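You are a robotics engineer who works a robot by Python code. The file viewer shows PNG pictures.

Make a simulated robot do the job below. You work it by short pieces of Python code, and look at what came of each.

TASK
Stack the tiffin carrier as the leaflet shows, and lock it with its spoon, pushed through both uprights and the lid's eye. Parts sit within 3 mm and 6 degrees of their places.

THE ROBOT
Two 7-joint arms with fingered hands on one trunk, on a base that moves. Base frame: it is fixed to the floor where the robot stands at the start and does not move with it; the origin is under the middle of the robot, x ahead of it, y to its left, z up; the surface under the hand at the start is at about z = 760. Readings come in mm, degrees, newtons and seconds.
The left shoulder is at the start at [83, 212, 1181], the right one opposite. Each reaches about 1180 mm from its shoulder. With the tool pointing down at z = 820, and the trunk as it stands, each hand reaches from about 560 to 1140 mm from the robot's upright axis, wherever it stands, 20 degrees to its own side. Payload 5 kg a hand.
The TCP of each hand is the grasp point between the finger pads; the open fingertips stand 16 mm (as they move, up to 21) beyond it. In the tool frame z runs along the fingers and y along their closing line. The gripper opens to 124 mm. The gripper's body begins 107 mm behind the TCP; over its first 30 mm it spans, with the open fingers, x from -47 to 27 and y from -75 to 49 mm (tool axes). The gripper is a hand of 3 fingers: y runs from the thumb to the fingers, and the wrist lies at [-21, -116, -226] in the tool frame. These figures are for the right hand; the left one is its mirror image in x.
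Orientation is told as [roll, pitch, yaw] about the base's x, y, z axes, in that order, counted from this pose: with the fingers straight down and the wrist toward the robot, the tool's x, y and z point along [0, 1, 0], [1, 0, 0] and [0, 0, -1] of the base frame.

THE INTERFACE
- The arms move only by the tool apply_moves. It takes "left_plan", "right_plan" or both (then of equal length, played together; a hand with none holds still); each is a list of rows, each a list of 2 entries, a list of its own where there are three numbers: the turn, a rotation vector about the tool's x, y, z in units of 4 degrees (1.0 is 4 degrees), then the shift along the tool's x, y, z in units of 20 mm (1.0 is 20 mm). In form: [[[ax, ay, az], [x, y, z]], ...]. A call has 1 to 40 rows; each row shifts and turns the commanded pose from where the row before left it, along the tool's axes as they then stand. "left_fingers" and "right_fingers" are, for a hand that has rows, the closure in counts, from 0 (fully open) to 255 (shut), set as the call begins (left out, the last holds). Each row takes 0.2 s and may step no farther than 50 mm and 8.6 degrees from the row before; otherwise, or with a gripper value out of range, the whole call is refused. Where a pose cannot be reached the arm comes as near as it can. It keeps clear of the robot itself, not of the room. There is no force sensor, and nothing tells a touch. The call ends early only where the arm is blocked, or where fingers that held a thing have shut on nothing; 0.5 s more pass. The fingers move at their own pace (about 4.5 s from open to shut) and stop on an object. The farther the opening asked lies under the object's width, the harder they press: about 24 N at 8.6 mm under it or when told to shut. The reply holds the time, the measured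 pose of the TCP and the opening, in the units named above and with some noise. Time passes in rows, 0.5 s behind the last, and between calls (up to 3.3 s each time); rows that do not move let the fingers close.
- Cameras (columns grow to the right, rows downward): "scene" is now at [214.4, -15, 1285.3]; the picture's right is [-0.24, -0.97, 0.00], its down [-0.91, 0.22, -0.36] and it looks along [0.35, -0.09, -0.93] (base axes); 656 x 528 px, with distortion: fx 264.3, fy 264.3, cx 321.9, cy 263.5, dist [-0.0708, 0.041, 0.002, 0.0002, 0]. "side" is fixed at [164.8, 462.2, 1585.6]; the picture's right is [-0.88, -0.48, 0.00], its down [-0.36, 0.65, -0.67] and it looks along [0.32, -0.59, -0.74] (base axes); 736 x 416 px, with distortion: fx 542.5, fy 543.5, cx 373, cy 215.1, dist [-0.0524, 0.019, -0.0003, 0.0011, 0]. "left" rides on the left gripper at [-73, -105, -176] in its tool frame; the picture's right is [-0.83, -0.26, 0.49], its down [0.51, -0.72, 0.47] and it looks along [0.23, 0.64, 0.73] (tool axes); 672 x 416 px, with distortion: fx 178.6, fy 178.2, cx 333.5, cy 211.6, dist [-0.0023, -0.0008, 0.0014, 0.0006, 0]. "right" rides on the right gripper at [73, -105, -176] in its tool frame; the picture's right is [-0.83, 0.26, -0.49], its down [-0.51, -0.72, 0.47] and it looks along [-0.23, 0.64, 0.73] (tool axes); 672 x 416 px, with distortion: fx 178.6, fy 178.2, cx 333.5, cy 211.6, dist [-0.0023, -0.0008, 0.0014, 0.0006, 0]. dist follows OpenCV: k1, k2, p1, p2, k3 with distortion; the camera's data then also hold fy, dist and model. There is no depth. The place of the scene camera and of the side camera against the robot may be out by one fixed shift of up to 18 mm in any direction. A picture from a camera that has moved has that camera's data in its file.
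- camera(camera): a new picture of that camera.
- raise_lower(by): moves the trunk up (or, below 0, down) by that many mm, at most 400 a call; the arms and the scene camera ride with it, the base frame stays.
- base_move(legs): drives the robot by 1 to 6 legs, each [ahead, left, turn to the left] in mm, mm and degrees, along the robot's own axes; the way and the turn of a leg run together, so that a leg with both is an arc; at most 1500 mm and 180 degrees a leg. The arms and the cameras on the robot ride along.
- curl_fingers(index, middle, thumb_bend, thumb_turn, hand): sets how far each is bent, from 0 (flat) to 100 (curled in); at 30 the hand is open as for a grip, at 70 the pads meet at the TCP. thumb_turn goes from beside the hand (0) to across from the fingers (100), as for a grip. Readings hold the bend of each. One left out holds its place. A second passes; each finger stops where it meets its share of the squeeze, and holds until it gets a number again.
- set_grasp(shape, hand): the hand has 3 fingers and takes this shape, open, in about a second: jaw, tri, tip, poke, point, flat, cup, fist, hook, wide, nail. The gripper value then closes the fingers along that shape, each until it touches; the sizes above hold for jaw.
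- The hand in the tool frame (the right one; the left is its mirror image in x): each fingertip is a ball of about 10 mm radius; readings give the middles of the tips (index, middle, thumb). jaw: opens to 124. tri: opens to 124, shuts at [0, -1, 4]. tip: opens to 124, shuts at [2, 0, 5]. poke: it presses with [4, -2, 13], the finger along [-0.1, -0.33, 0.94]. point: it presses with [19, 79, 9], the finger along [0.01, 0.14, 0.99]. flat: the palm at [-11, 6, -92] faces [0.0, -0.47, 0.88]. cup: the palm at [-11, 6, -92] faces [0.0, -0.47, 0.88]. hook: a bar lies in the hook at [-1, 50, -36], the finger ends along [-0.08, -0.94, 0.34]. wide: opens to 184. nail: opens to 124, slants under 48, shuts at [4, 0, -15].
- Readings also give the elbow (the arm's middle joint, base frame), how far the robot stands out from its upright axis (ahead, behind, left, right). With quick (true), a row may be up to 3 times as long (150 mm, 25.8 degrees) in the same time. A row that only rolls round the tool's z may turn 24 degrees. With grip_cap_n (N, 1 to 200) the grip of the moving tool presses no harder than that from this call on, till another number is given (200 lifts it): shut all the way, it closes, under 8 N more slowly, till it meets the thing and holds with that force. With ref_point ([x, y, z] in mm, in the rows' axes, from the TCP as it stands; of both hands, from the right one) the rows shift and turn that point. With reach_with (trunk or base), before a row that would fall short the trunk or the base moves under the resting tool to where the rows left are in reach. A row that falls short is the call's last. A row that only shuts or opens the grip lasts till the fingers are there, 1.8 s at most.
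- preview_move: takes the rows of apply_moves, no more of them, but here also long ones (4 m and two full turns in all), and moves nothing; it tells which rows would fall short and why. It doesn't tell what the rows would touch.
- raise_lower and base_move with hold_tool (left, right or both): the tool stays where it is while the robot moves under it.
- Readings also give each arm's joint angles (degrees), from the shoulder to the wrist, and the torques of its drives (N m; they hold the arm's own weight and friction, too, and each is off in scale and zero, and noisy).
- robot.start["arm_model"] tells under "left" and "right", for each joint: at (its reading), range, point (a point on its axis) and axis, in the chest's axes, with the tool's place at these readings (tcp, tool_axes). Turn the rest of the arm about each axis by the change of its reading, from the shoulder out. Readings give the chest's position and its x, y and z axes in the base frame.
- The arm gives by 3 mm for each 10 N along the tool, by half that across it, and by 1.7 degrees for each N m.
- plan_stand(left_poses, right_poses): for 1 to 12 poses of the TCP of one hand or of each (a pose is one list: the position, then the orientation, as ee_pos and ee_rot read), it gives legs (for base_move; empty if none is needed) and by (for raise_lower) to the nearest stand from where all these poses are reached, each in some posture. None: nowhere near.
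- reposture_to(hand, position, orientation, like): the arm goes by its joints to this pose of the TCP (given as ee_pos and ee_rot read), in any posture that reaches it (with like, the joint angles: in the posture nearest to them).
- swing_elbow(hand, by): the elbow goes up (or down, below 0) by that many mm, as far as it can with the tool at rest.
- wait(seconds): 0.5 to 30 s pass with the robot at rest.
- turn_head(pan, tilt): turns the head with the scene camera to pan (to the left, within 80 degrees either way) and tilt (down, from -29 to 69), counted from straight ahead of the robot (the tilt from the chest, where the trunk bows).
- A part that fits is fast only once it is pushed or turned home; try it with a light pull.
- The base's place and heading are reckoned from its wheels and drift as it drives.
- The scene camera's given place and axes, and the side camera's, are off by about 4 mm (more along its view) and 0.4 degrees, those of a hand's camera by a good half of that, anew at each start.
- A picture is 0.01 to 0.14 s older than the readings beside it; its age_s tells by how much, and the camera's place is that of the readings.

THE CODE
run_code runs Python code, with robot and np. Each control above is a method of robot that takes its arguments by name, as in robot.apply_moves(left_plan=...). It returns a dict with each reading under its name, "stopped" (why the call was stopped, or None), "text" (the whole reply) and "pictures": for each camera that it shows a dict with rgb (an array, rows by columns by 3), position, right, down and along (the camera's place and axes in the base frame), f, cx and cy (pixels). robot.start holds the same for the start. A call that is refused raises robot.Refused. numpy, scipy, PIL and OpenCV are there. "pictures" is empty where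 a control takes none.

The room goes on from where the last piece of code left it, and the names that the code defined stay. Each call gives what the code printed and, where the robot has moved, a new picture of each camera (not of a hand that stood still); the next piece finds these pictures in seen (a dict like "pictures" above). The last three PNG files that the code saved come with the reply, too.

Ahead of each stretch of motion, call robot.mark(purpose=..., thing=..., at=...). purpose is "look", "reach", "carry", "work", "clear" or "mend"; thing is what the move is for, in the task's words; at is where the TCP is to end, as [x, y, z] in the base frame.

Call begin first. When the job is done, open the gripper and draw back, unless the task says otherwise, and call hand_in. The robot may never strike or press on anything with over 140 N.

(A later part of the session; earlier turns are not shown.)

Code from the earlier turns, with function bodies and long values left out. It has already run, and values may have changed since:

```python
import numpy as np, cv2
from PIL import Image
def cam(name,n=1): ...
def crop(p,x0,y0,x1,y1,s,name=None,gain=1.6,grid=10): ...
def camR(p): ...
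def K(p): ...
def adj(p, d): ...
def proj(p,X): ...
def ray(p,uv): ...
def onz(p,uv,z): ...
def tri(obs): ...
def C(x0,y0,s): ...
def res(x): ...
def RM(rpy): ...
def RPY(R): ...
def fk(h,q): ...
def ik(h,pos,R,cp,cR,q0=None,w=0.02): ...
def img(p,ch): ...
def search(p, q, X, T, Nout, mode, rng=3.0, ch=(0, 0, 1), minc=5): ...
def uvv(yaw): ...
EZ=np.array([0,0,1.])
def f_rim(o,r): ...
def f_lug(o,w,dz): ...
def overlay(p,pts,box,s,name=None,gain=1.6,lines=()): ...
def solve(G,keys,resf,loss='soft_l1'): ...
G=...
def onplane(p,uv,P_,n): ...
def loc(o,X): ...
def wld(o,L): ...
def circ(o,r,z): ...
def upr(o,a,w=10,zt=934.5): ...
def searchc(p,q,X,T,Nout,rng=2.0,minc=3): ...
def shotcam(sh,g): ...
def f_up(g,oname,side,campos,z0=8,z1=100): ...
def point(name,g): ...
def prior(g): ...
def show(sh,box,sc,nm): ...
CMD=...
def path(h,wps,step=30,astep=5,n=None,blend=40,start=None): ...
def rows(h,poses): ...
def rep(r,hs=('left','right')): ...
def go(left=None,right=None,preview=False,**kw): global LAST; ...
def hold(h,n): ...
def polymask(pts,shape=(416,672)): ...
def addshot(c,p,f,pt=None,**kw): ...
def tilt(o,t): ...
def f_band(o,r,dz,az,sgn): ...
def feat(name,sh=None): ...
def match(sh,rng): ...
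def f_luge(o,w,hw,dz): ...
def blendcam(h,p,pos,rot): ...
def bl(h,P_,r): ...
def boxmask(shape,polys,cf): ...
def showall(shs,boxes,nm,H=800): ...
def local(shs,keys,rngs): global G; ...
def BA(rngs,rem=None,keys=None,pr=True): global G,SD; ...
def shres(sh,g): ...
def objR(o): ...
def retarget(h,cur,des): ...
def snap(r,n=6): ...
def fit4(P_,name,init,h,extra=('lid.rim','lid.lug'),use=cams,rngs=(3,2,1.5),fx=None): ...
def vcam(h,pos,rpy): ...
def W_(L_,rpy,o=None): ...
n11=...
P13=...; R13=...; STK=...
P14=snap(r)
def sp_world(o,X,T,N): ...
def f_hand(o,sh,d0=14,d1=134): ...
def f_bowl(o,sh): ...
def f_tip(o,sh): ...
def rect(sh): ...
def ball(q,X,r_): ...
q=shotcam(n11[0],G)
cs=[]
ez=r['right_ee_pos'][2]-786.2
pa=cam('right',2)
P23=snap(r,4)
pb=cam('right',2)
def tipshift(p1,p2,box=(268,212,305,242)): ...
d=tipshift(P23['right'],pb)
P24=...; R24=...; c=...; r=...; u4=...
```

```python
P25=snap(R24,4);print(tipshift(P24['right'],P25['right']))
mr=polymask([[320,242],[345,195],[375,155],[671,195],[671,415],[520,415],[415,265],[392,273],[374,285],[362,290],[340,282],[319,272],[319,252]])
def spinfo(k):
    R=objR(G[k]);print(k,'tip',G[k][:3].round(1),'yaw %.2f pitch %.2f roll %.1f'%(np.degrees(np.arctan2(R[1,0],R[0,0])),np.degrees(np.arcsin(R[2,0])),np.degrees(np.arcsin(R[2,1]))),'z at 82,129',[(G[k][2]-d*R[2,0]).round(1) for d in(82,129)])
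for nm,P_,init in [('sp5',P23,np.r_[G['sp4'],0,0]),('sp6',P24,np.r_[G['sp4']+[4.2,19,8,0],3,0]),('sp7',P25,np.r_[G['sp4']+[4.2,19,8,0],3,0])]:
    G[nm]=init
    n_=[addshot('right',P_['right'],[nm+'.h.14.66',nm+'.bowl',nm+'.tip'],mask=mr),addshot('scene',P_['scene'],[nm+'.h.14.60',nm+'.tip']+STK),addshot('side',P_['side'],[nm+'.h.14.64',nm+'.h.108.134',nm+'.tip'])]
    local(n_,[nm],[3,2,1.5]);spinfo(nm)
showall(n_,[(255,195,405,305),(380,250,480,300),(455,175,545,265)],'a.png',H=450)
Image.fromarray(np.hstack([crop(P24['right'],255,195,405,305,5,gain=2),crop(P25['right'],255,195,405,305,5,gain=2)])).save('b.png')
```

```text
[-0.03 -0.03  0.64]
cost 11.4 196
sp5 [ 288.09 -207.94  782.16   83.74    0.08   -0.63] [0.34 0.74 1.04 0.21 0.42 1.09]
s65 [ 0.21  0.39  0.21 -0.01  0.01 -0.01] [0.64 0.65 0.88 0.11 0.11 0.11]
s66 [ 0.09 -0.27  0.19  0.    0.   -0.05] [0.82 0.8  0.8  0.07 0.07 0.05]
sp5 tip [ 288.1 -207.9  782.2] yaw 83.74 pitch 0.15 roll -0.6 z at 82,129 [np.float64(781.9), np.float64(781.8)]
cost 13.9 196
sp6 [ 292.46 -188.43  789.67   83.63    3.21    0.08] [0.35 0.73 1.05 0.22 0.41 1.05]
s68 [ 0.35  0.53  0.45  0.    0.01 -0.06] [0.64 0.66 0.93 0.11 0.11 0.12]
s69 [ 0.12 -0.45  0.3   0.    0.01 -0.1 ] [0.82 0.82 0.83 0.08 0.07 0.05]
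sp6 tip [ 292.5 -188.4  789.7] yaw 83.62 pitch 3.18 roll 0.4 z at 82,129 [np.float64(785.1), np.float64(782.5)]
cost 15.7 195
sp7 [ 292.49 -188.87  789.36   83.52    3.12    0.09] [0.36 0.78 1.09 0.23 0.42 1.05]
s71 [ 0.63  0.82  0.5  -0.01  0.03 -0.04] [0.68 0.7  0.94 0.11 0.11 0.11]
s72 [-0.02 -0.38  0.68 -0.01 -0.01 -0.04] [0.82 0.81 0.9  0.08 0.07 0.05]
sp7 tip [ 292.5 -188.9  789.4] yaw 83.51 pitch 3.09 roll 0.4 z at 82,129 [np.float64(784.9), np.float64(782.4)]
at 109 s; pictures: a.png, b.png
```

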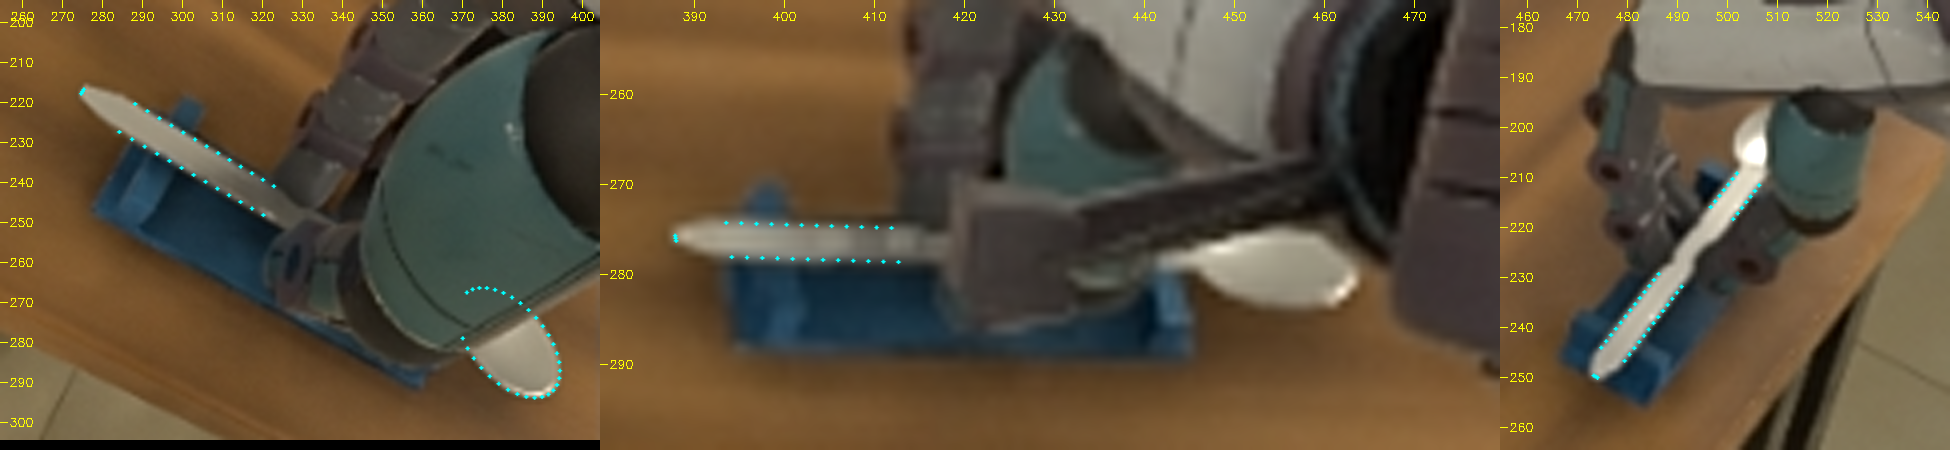

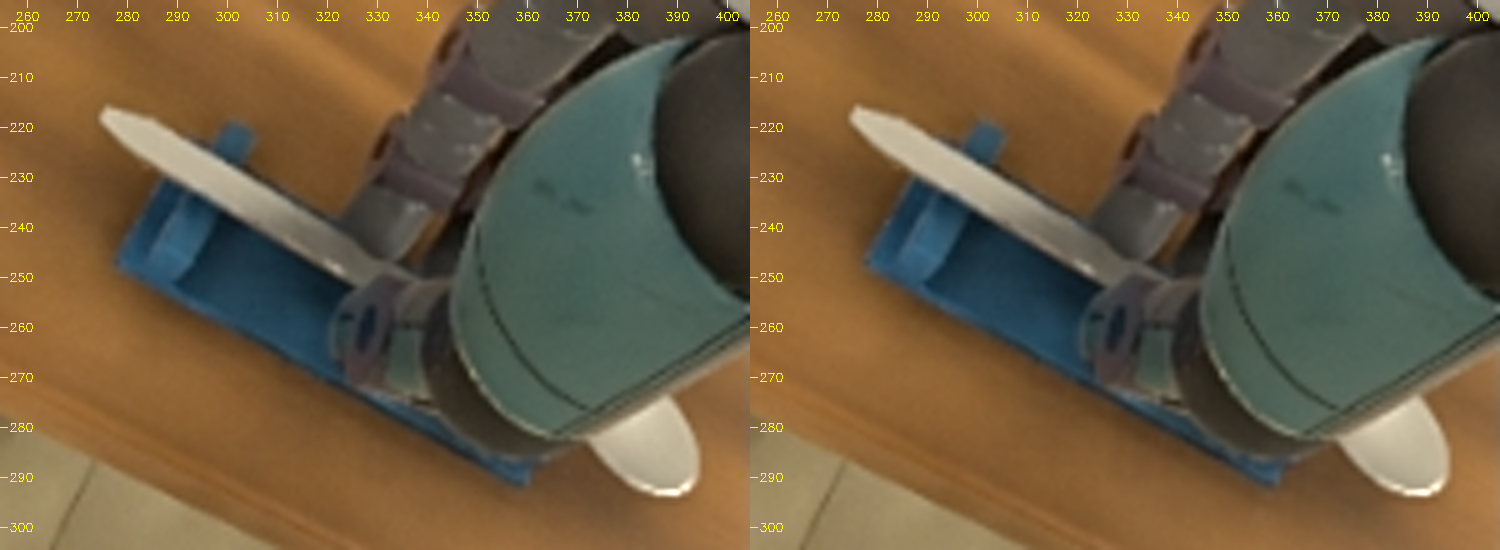

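```python
c=CMD['right'];e=list(RPY(c[1]))
r=go(right=path('right',[list(c[0]+10*u4+[1,0,-2.0])+e],n=4))
P26=snap(r,4);R26=r
def fitsp(nm,P_,init,d0=66,d1=108):
    G[nm]=np.array(init,float)
    n_=[addshot('right',P_['right'],[nm+'.h.14.%d'%d0,nm+'.bowl',nm+'.tip'],mask=mr),addshot('scene',P_['scene'],[nm+'.h.14.%d'%(d0-6),nm+'.tip']+STK),addshot('side',P_['side'],[nm+'.h.14.%d'%(d0-2),nm+'.tip']+([nm+'.h.%d.134'%d1] if d1<130 else []))]
    local(n_,[nm],[3,2,1.5]);spinfo(nm);return n_
n_=fitsp('sp8',P26,[294.5,-178.8,784,83.6,1,0]);print(loc(G['sp'],G['sp8'][:3]))
showall(n_,[(255,195,405,305),(370,250,470,300),(455,175,545,265)],'a.png',H=450)
Image.fromarray(np.hstack([crop(P25['side'],460,185,540,265,10,gain=2),crop(P26['side'],460,185,540,265,10,gain=2)])).save('b.png')
```

```text
t 112.4 stopped None chest [-185.2, 31.6, 1191.2]
right [288.4, -257.6, 788.7] [-0.2, -3.0, -6.9] err [0.6 0.3 0.1] [-0.3   0.04 -0.12] w 4.8 elbow [-73.7, -631.3, 1076.4] 
   q [93.9, 66.3, -87.3, 136.5, 26.6, -71.1, 78.3] tq [24.47, 11.04, 17.14, 5.53, -1.25, 0.4, -0.01] 
   tips [[9.2, 10.9, 5.5], [-14.5, 12.0, 5.0], [0.8, -15.1, 3.8]] [69.0, 69.0, 68.0, 100.0]
cost 12.0 194
sp8 [ 295.54 -178.32  784.49   83.08    0.65   -0.31] [0.36 0.72 1.05 0.22 0.42 1.07]
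s74 [-0.55  0.74 -0.15 -0.03 -0.03 -0.01] [0.66 0.66 0.88 0.11 0.11 0.11]
s75 [ 0.17 -0.26 -0.14 -0.01  0.01 -0.04] [0.82 0.8  0.83 0.07 0.07 0.05]
sp8 tip [ 295.5 -178.3  784.5] yaw 83.08 pitch 0.68 roll -0.2 z at 82,129 [np.float64(783.5), np.float64(783.0)]
[[ 13.10227407   2.9873681  784.49059219]]
at 113 s; pictures: scene, right, side, a.png, b.png
```

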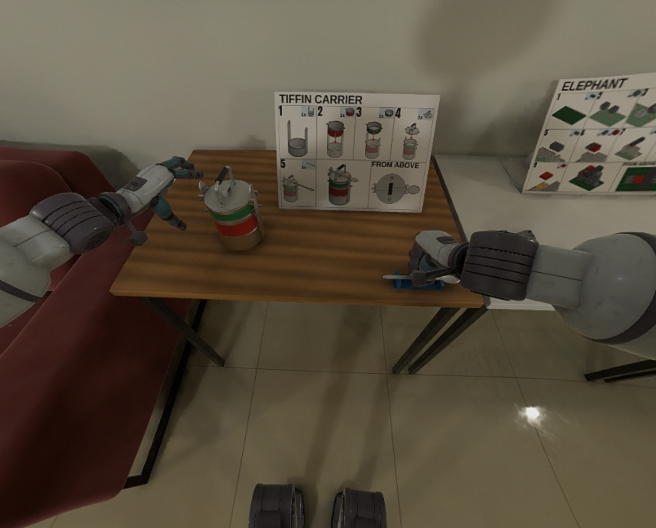

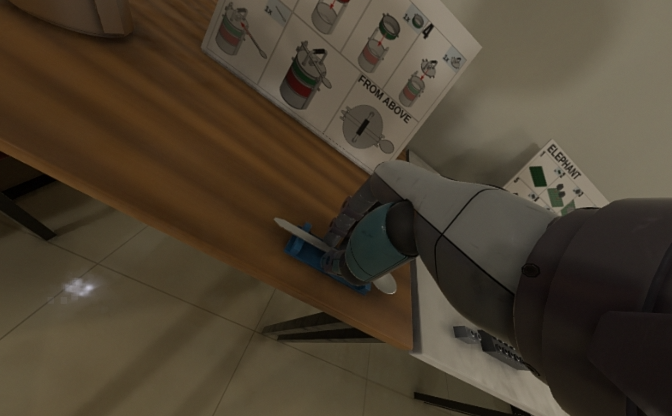

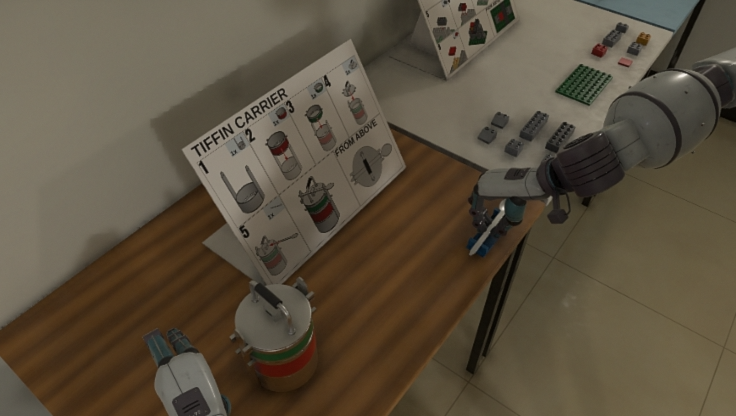

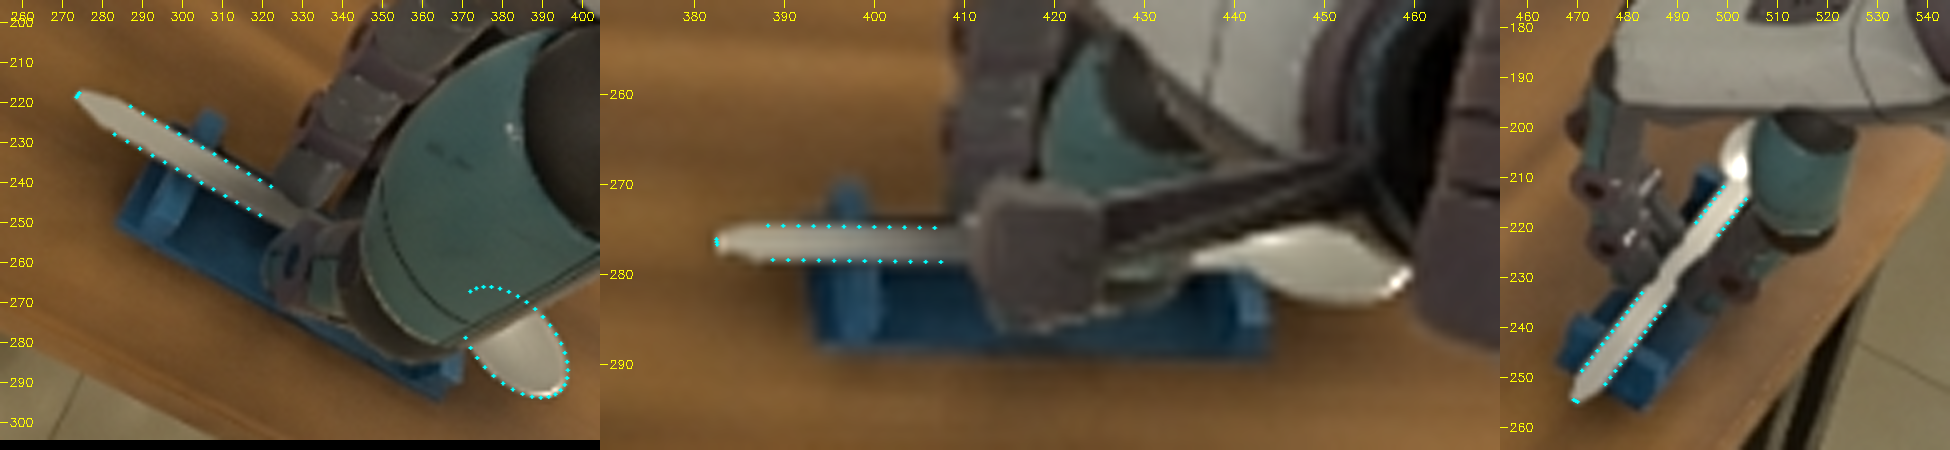

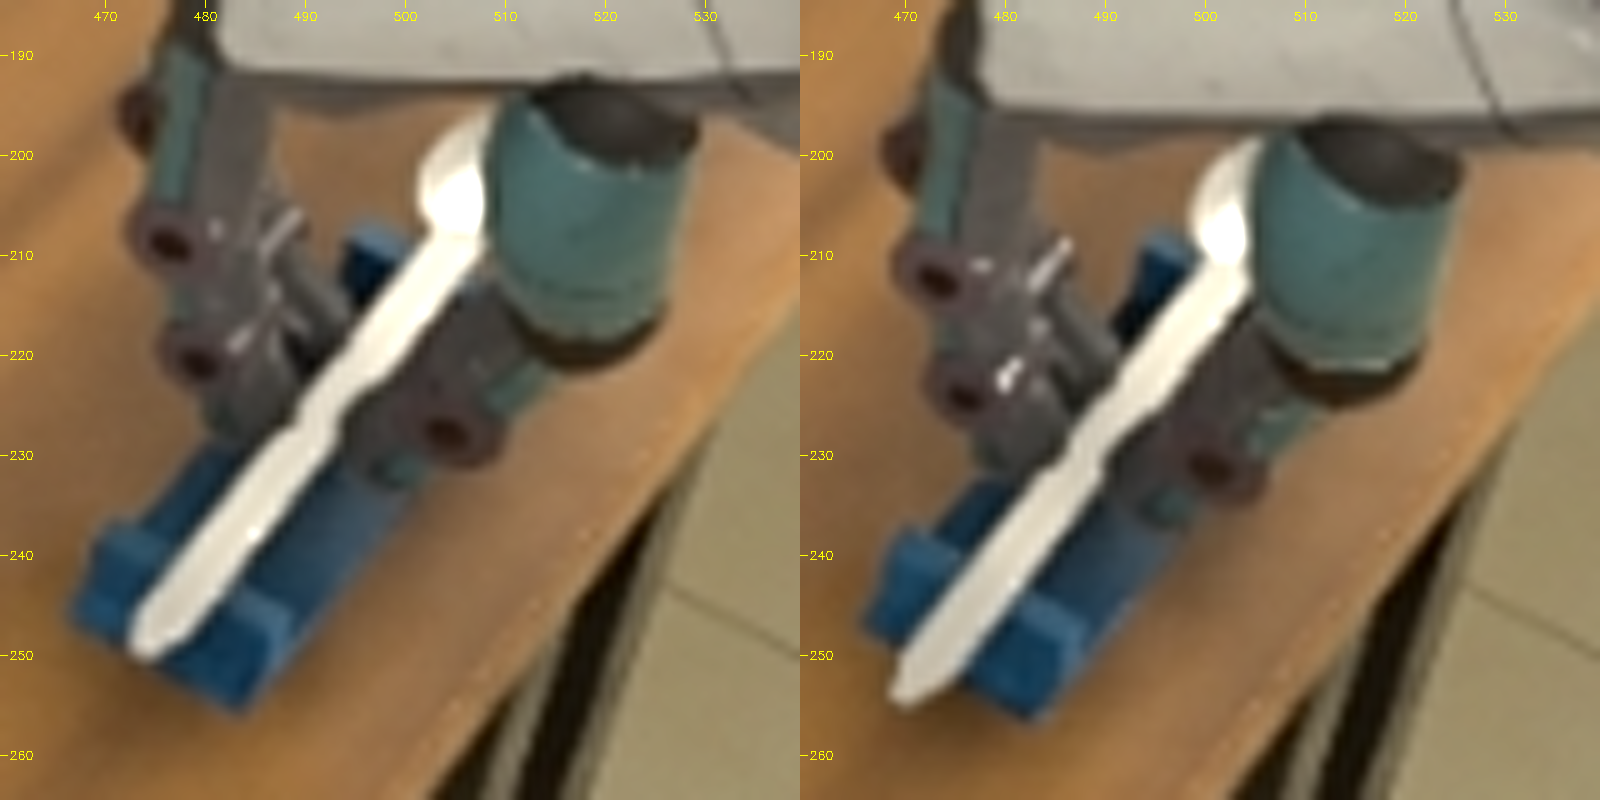

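```python
c=CMD['right'];e=list(RPY(c[1]))
t0=(c[0]+[0,0,-1.2],c[1])
r=go(right=[t0]*3+path('right',[list(t0[0]-27*uvv(83.1)[0]+[-0.8,0,-0.3])+e],n=5,start=t0),right_fingers=215)
P27=snap(r,6);R27=r
mr0=mr;mr=polymask([[324,240],[345,195],[375,155],[671,195],[671,415],[520,415],[415,265],[392,272],[378,286],[362,293],[340,285],[318,275],[318,255],[345,255],[345,248]])
n_=fitsp('sp9',P27,[295.5,-178.3,781.3,83.1,-0.5,0],d0=96,d1=96);print(loc(G['sp'],G['sp9'][:3]));mr=mr0
print(loc(G['sp9'],np.array([[8.4,19.2,5],[-15.4,18.8,4.9],[0,-21.8,3.5]])@RM(r['right_ee_rot']).T+r['right_ee_pos']).round(1))
showall(n_,[(230,185,380,295),(370,250,470,300),(455,175,545,265)],'a.png',H=450)
```

```text
t 117.0 stopped None chest [-185.3, 31.5, 1191.5]
right [283.1, -285.8, 786.6] [-0.2, -3.0, -7.0] err [-0.6 -1.1 -0.5] [-0.3   0.04 -0.22] w 17.0 elbow [-101.3, -643.3, 1097.1] 
   q [94.9, 70.1, -88.6, 136.0, 27.2, -67.1, 76.8] tq [23.87, 11.57, 17.52, 5.61, -0.98, 0.51, 0.0] 
   tips [[8.8, 18.7, 5.2], [-16.1, 18.6, 4.8], [0.0, -20.8, 3.8]] [64.0, 64.0, 64.0, 100.0]
cost 17.5 229
sp9 [ 295.47 -179.37  782.17   83.2     0.42   -2.  ] [0.35 0.7  1.05 0.32 0.74 1.77]
s77 [-0.12  0.56 -0.47 -0.02 -0.01  0.01] [0.72 0.7  1.   0.12 0.11 0.12]
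s78 [ 0.23 -0.26 -0.23 -0.    0.02 -0.04] [0.83 0.8  0.84 0.07 0.07 0.05]
sp9 tip [ 295.5 -179.4  782.2] yaw 83.21 pitch 0.66 roll -1.9 z at 82,129 [np.float64(781.2), np.float64(780.7)]
[[ 12.0508887    2.89923285 782.16717523]]
[[ -98.8  -19.8  782.6]
 [-122.6  -19.3  782.7]
 [-107.1   21.3  782. ]]
at 118 s; pictures: scene, right, side, a.png
```

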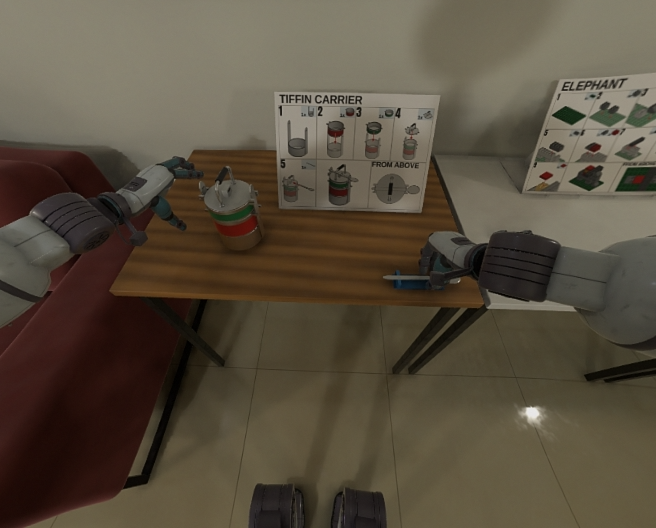

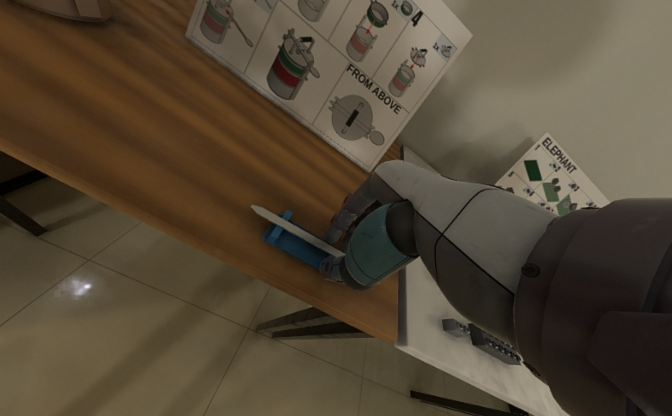

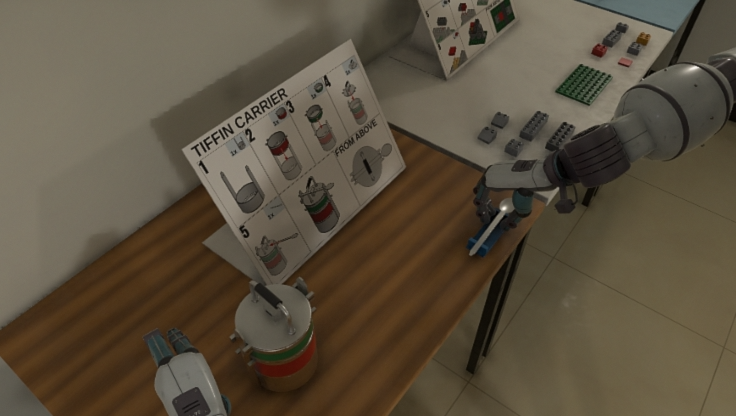

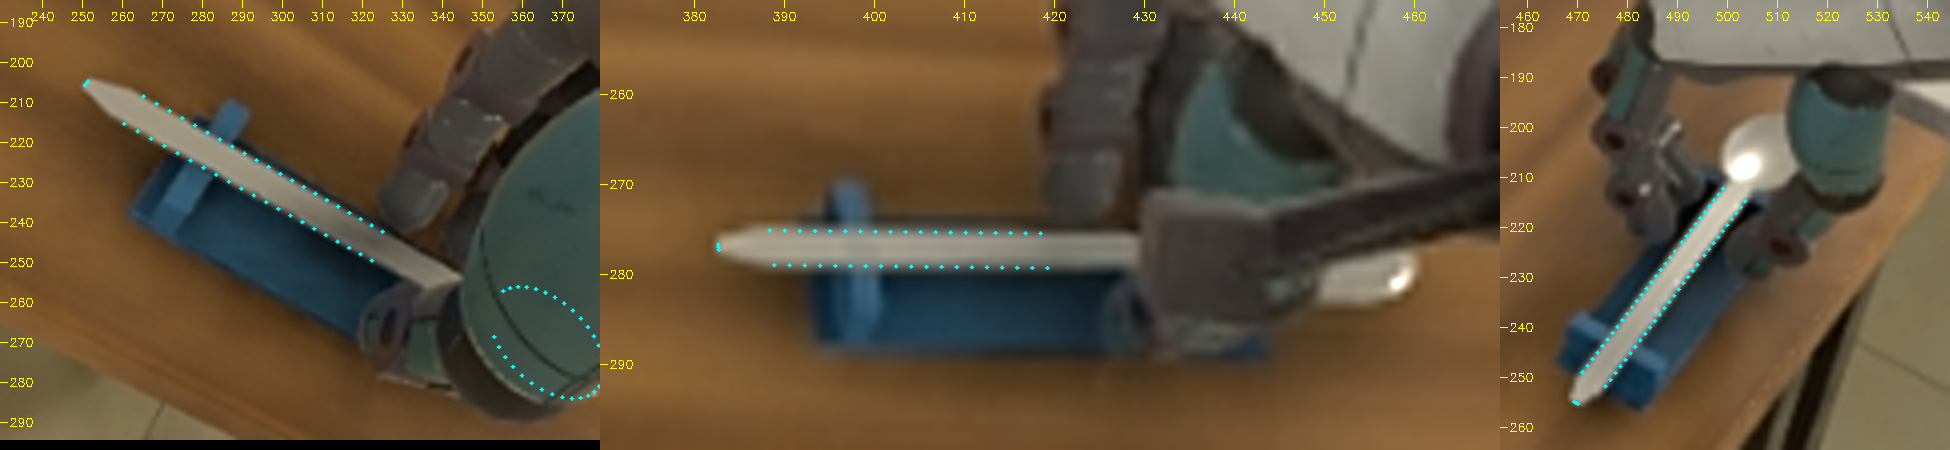

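```python
c=CMD['right'];t=(c[0]+[0.2,0,-1.0],c[1])
r=go(right=[t]*6,right_fingers=255,grip_cap_n=7)
pa=cam('right',2)
if r['right_gripper_width']>3.5:
    r=go(right=hold('right',2),grip_cap_n=12);pb=cam('right',2)
    BX=(243,197,300,240);print(tipshift(pa,pb,BX))
    if r['right_gripper_width']>3:
        robot.mark(purpose="carry",thing="spoon",at=[440,-12,923])
        c=CMD['right'];r=go(right=path('right',[list(c[0]+[0,0,7])+list(RPY(c[1]))],n=3))
        P28=snap(r,3);R28=r
        Image.fromarray(np.hstack([crop(pb,235,190,385,300,5,gain=2),crop(P28['right'],235,190,385,300,5,gain=2)])).save('a.png')
        n_=fitsp('sp10',P28,[295,-179,788.5,83.2,0,0],d0=92,d1=130)
```

```text
t 121.2 stopped None chest [-185.3, 31.6, 1191.5]
right [284.1, -283.3, 786.5] [-0.2, -3.0, -7.0] err [0.2 1.4 0.4] [-0.3   0.04 -0.22] w 3.2 elbow [-100.2, -642.5, 1093.3] 
   q [94.7, 70.0, -88.6, 135.9, 27.1, -67.0, 76.9] tq [23.55, 11.2, 16.97, 4.91, -1.05, 0.51, -0.1] 
   tips [[9.2, 11.5, 5.6], [-15.1, 13.4, 5.5], [0.1, -13.6, 3.6]] [68.0, 68.0, 68.0, 100.0]
at 121 s; pictures: scene, right, side
```

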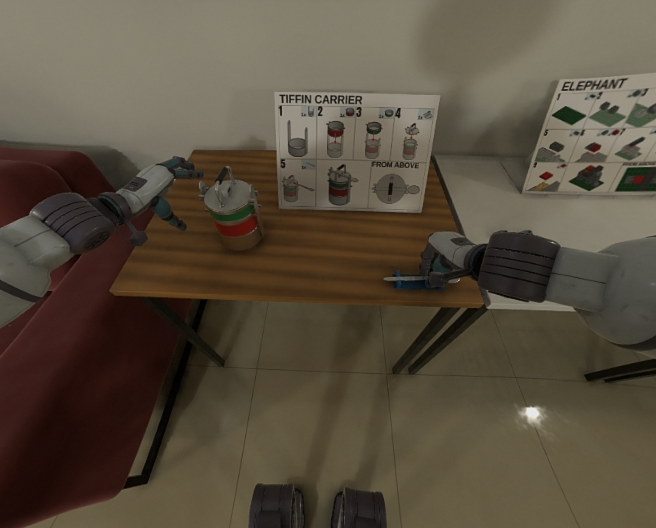

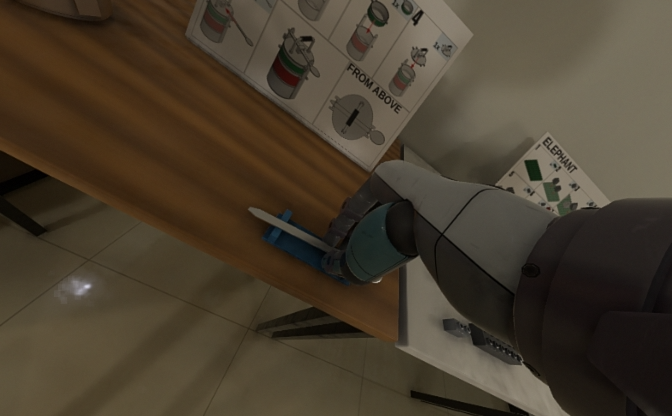

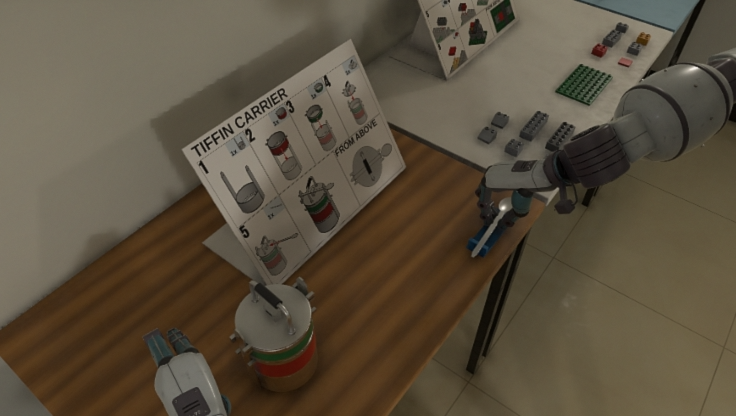

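```python
R28=r;P28=snap(r,4)
n_=fitsp('sp10',P28,[291,-179,781.8,85,0,0],d0=92,d1=130)
Image.fromarray(np.hstack([crop(pa,235,190,385,300,5,gain=2),crop(P28['right'],235,190,385,300,5,gain=2)])).save('a.png')
crop(P28['side'],460,185,540,265,10,'b.png',gain=2);
```

```text
cost 21.2 201
sp10 [ 290.43 -178.51  782.41   85.52    0.44    0.83] [0.41 0.77 1.13 0.54 0.99 1.76]
s80 [ 0.86  1.    0.19 -0.04  0.04 -0.02] [0.83 0.76 0.96 0.12 0.12 0.12]
s81 [-0.04 -0.32  0.48 -0.01 -0.01  0.01] [0.82 0.81 0.89 0.07 0.07 0.06]
sp10 tip [ 290.4 -178.5  782.4] yaw 85.51 pitch 0.37 roll 0.9 z at 82,129 [np.float64(781.9), np.float64(781.6)]
at 124 s; pictures: a.png, b.png
```

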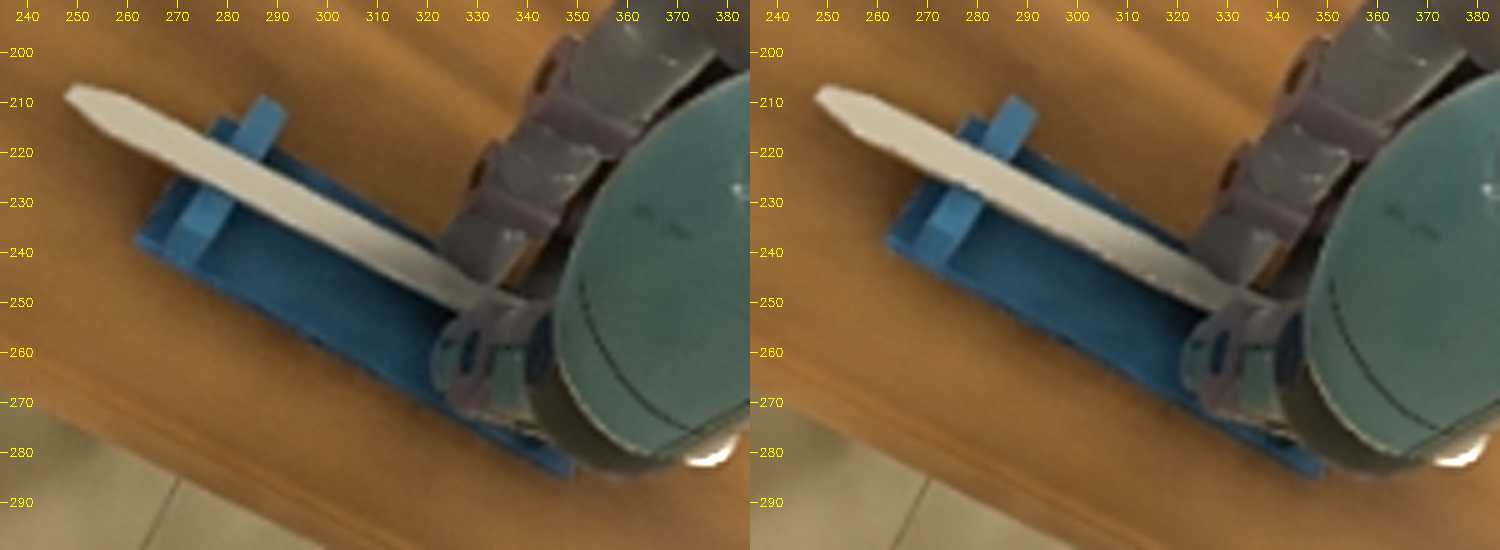

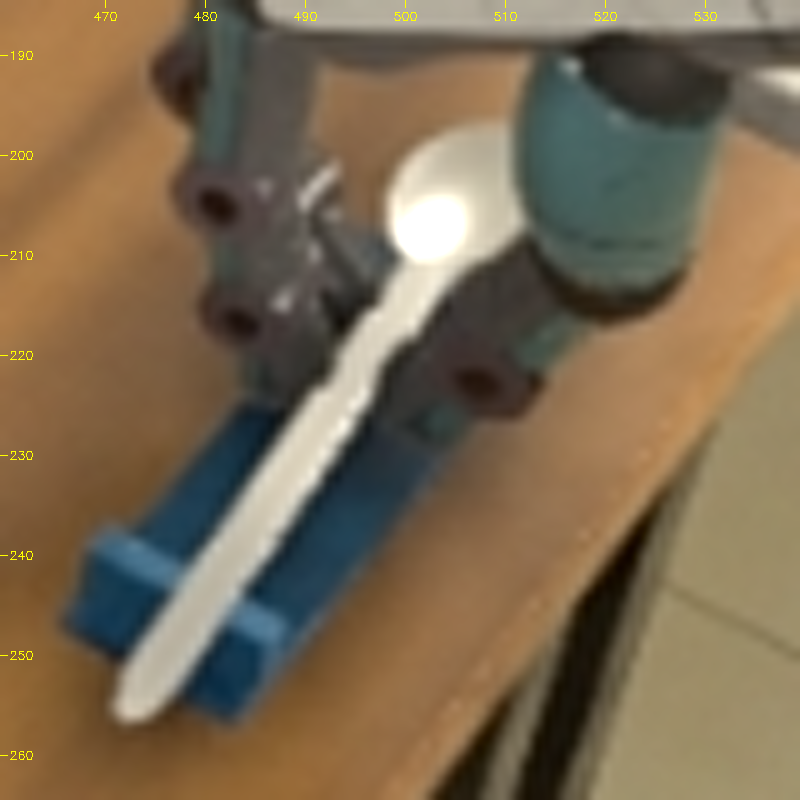

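```python
BX=(243,197,300,240)
robot.mark(purpose="carry",thing="spoon",at=[440,-12,923])
c=CMD['right'];r=go(right=hold('right',2)+path('right',[list(c[0]+[0,0,7])+list(RPY(c[1]))],n=3),grip_cap_n=11)
pb=cam('right',2);P29=snap(r,3);R29=r
Image.fromarray(np.hstack([crop(P28['right'],235,190,385,300,5,gain=2),crop(P29['right'],235,190,385,300,5,gain=2)])).save('a.png')
n_=fitsp('sp11',P29,[290.4,-178.5,789,85.5,0,0],d0=92,d1=130)
def tipshift(p1,p2,box=BX):
    x0,y0,x1,y1=box;o=[]
    for p in(p1,p2):
        a=p['f32'][y0:y1,x0:x1];w=np.clip((np.minimum(a[:,:,0]*0.8,a[:,:,2])-38)/20,0,1);ys,xs=np.mgrid[y0:y1,x0:x1];o.append([(w*xs).sum()/w.sum(),(w*ys).sum()/w.sum(),w.sum()])
    return np.round(np.diff(o,axis=0)[0],2)
print(tipshift(P28['right'],pb),tipshift(pb,P29['right']))
```

```text
t 125.2 stopped None chest [-185.3, 31.6, 1191.5]
right [284.8, -283.4, 793.1] [-0.1, -3.0, -7.0] err [0.9 1.3 0. ] [-0.2   0.02 -0.21] w 3.4 elbow [-101.3, -640.1, 1094.0] 
   q [95.2, 70.2, -88.1, 136.3, 28.0, -67.4, 76.5] tq [23.63, 12.02, 17.11, 5.34, -1.1, 0.4, -0.05] 
   tips [[7.7, 10.8, 4.6], [-15.7, 12.0, 5.6], [0.3, -14.8, 4.0]] [69.0, 69.0, 68.0, 100.0]
cost 15.8 200
sp11 [ 293.52 -179.53  788.4    83.82    0.4    -2.86] [0.4  0.95 1.34 0.32 0.65 1.91]
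s83 [-0.37  1.42 -0.68 -0.05 -0.02  0.  ] [0.92 0.76 1.11 0.12 0.12 0.12]
s84 [ 0.1  -0.23 -0.17 -0.01 -0.   -0.01] [0.82 0.8  0.94 0.07 0.07 0.05]
sp11 tip [ 293.5 -179.5  788.4] yaw 83.83 pitch 0.71 roll -2.8 z at 82,129 [np.float64(787.4), np.float64(786.8)]
[ 0.97 -1.24 -7.27] [-0.04  0.01 -0.09]
at 126 s; pictures: scene, right, side, a.png
```

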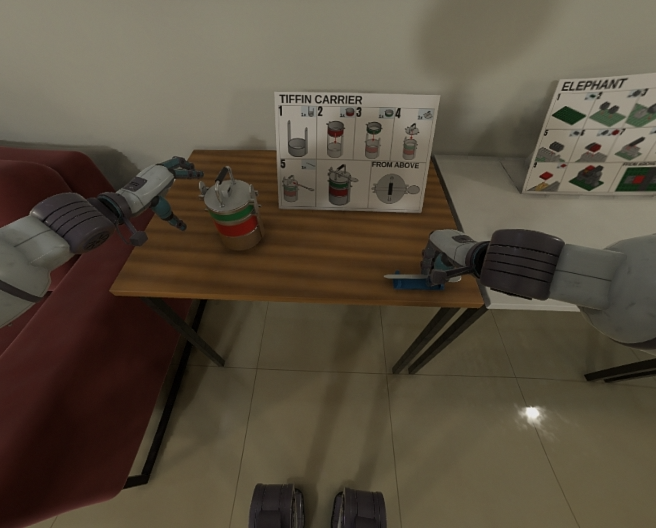

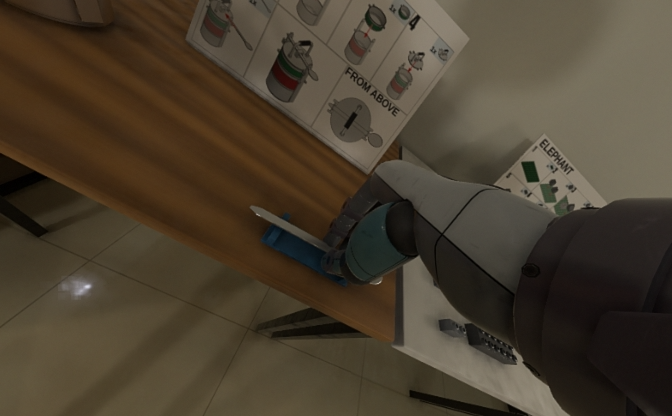

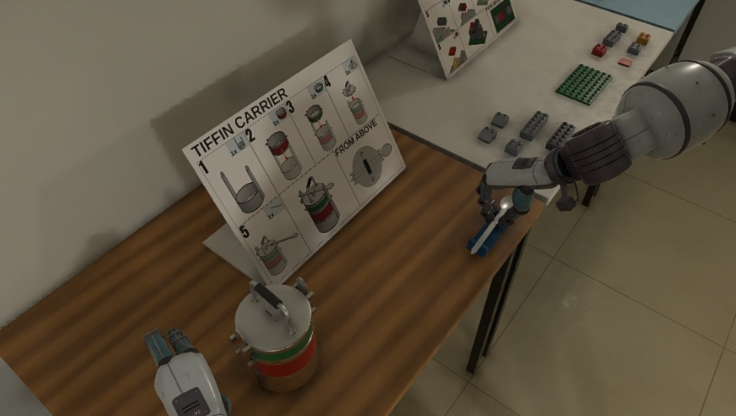

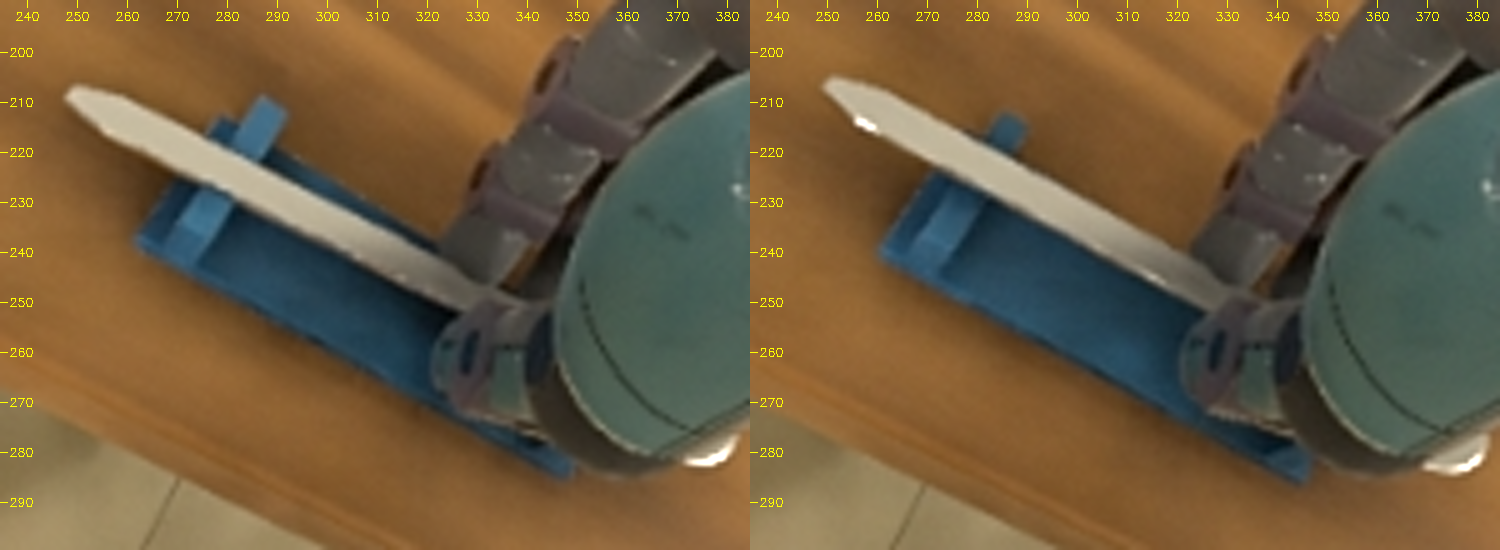

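```python
pc=cam('right',3);d=tipshift(P29['right'],pc);print(d,tipshift(P29['right'],pc,(300,225,322,250)))
F3=G['frame3']
if np.abs(d[:2]).max()<0.3:
    def sp_at(u_,v_=0,z_=919.1,o=None):
        o=F3 if o is None else o
        return list(wld(o,(u_,v_,z_))[0])+[o[3]]
    c=CMD['right']
    wps=[list(c[0]+[4,4,50])+list(RPY(c[1])),retarget('right',G['sp11'],sp_at(-130)),retarget('right',G['sp11'],sp_at(-80))]
    print(np.round(wps,1))
    pr=path('right',wps,step=22,blend=35);print(len(pr))
    rr=go(right=pr,preview=True)
    if 'every row is in reach' in rr['text']:
        r=go(right=pr);R30=r;P30=snap(r,4)
        Image.fromarray(np.hstack([crop(pc,235,190,385,300,5,gain=2),crop(P30['right'],235,190,385,300,5,gain=2)])).save('a.png')
        crop(P30['left'],400,10,600,160,6,'b.png',gain=2)
        crop(P30['right'],130,110,300,270,6,'c.png',gain=2)
```

```text
[  0.38   0.18 -11.63] [-0.32 -0.39 -9.17]
at 128 s; pictures: none, as the robot has not moved
```

```python
pd_=cam('right',3)
shr=n_[0];qr=shotcam(shr,G);Xr,Tr,Nr=feat('sp11.h.14.92',shr)(G)
def edges(p):
    uv,n,ok=search(p,qr,Xr,Tr,Nr,'edge',3.5,ch=(0.3,0.7,0),minc=3);e=((uv-proj(qr,Xr))*n).sum(1);m=len(e)//2;d=np.arange(14,92,4.)
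    f=lambda y,k:np.polyval(np.polyfit(d[k],y[k],1),[0,100]).round(2)
    k=ok[:m]&ok[m:];return 'centre(far+) at tip,100:',f((e[:m]-e[m:])/2,k),'width',np.median((e[:m]+e[m:])[k]).round(2)
for nm,p in[('P28',P28['right']),('pb',pb),('P29',P29['right']),('pc',pc),('pd',pd_)]: print(nm,edges(p),p['f32'].mean().round(1))
Image.fromarray(np.hstack([crop(P29['right'],235,190,385,300,6,gain=2),crop(pd_,235,190,385,300,6,gain=2)])).save('a.png')
```

```text
P28 ('centre(far+) at tip,100:', array([-2.23,  0.18]), 'width', np.float64(-0.25)) 64.4
pb ('centre(far+) at tip,100:', array([ 0.03, -0.02]), 'width', np.float64(-0.2)) 63.5
P29 ('centre(far+) at tip,100:', array([ 0., -0.]), 'width', np.float64(-0.15)) 62.5
pc ('centre(far+) at tip,100:', array([-0.05,  0.06]), 'width', np.float64(-0.25)) 61.4
pd ('centre(far+) at tip,100:', array([-0.06,  0.08]), 'width', np.float64(-0.3)) 63.5
at 130 s; pictures: a.png
```

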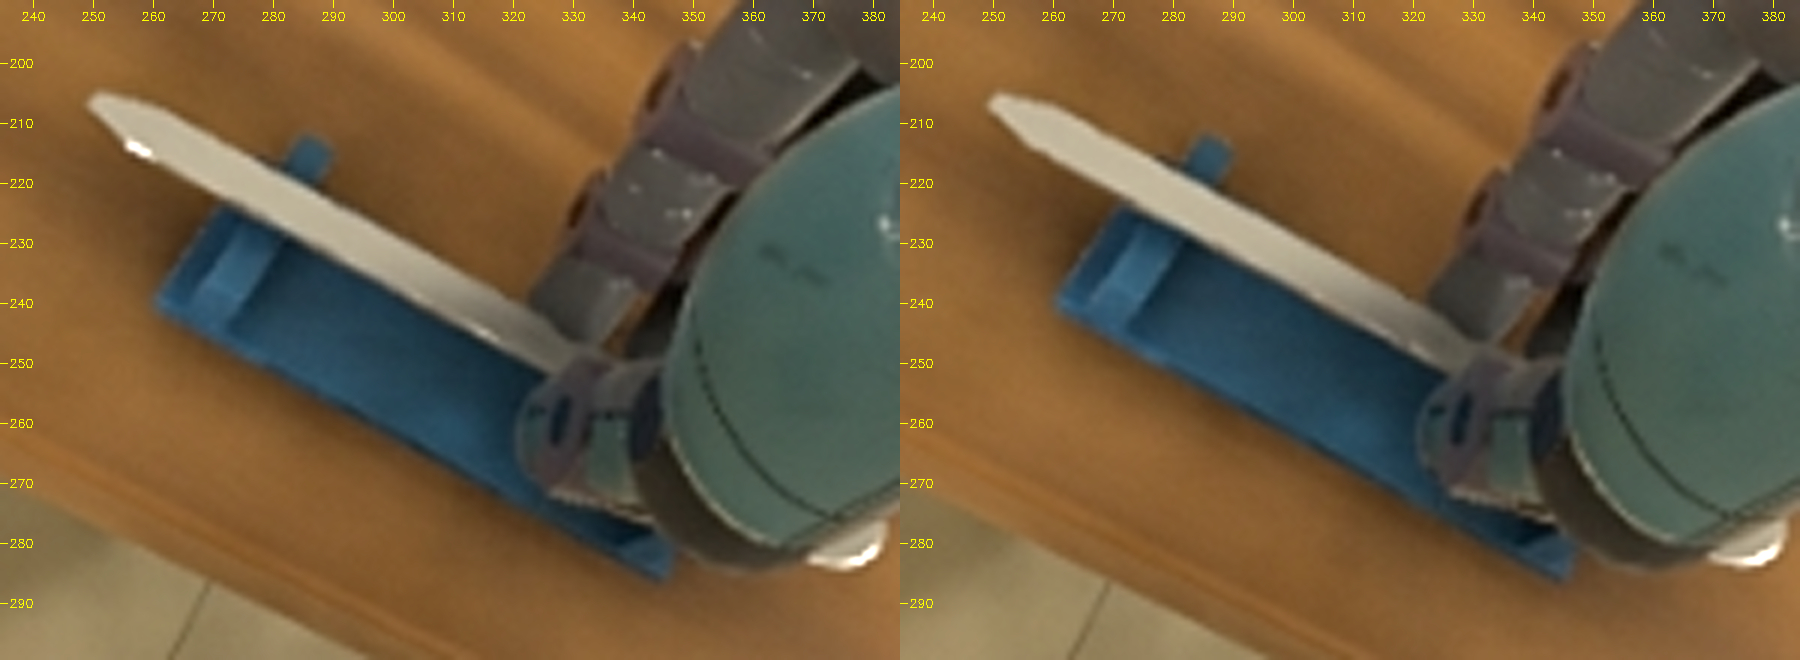

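```python
def sp_at(u_,v_=0,z_=919.1,o=None):
    o=F3 if o is None else o
    return list(wld(o,(u_,v_,z_))[0])+[o[3]]
c=CMD['right']
G['sp11'][5]=-1.0
wps=[list(c[0]+[4,4,50])+list(RPY(c[1])),retarget('right',G['sp11'],sp_at(-130)),retarget('right',G['sp11'],sp_at(-80))]
print(np.round(wps,1))
pr=path('right',wps,step=24,blend=35);print(len(pr))
pe=cam('right',1);print(edges(pe))
rr=go(right=pr,preview=True)
if 'every row is in reach' in rr['text']:
    r=go(right=pr);R30=r;P30=snap(r,3);print(edges(P30['right']))
    Image.fromarray(np.hstack([crop(pe,235,190,385,300,5,gain=2),crop(P30['right'],235,190,385,300,5,gain=2)])).save('a.png')
    crop(P30['left'],400,10,600,160,6,'b.png',gain=2)
    crop(P30['right'],130,110,300,270,6,'c.png',gain=2)
```

```text
[[ 287.9 -280.7  843.1    0.1   -3.    -6.8]
 [ 429.4  -68.4  924.7   -0.4   -2.1  -14.2]
 [ 441.1  -19.9  924.7   -0.4   -2.1  -14.2]]
20
('centre(far+) at tip,100:', array([-0.05,  0.05]), 'width', np.float64(-0.3))
every row is in reach
right fingertips at the last pose, as now bent (base frame): [[455.0, -13.0, 920.0], [449.0, -37.0, 920.0], [428.0, -15.0, 920.0]]
t 136.4 stopped None chest [-185.5, 30.3, 1190.8]
right [442.2, -19.1, 923.7] [-0.3, -2.0, -14.0] err [ 1.1  0.8 -1. ] [0.13 0.02 0.21] w 2.3 elbow [195.3, -433.8, 1096.6] 
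   q [109.7, 26.7, -82.0, 116.1, 42.5, -97.4, 87.6] tq [39.66, 1.06, 20.9, 2.81, -1.49, 0.08, 0.02] 
   tips [[9.1, 10.4, 4.3], [-15.7, 12.0, 5.6], [-0.9, -14.2, 3.9]] [68.0, 68.0, 69.0, 100.0]
('centre(far+) at tip,100:', array([-1.3 ,  0.86]), 'width', np.float64(-0.5))
at 137 s; pictures: scene, right, side, a.png, b.png, c.png
```

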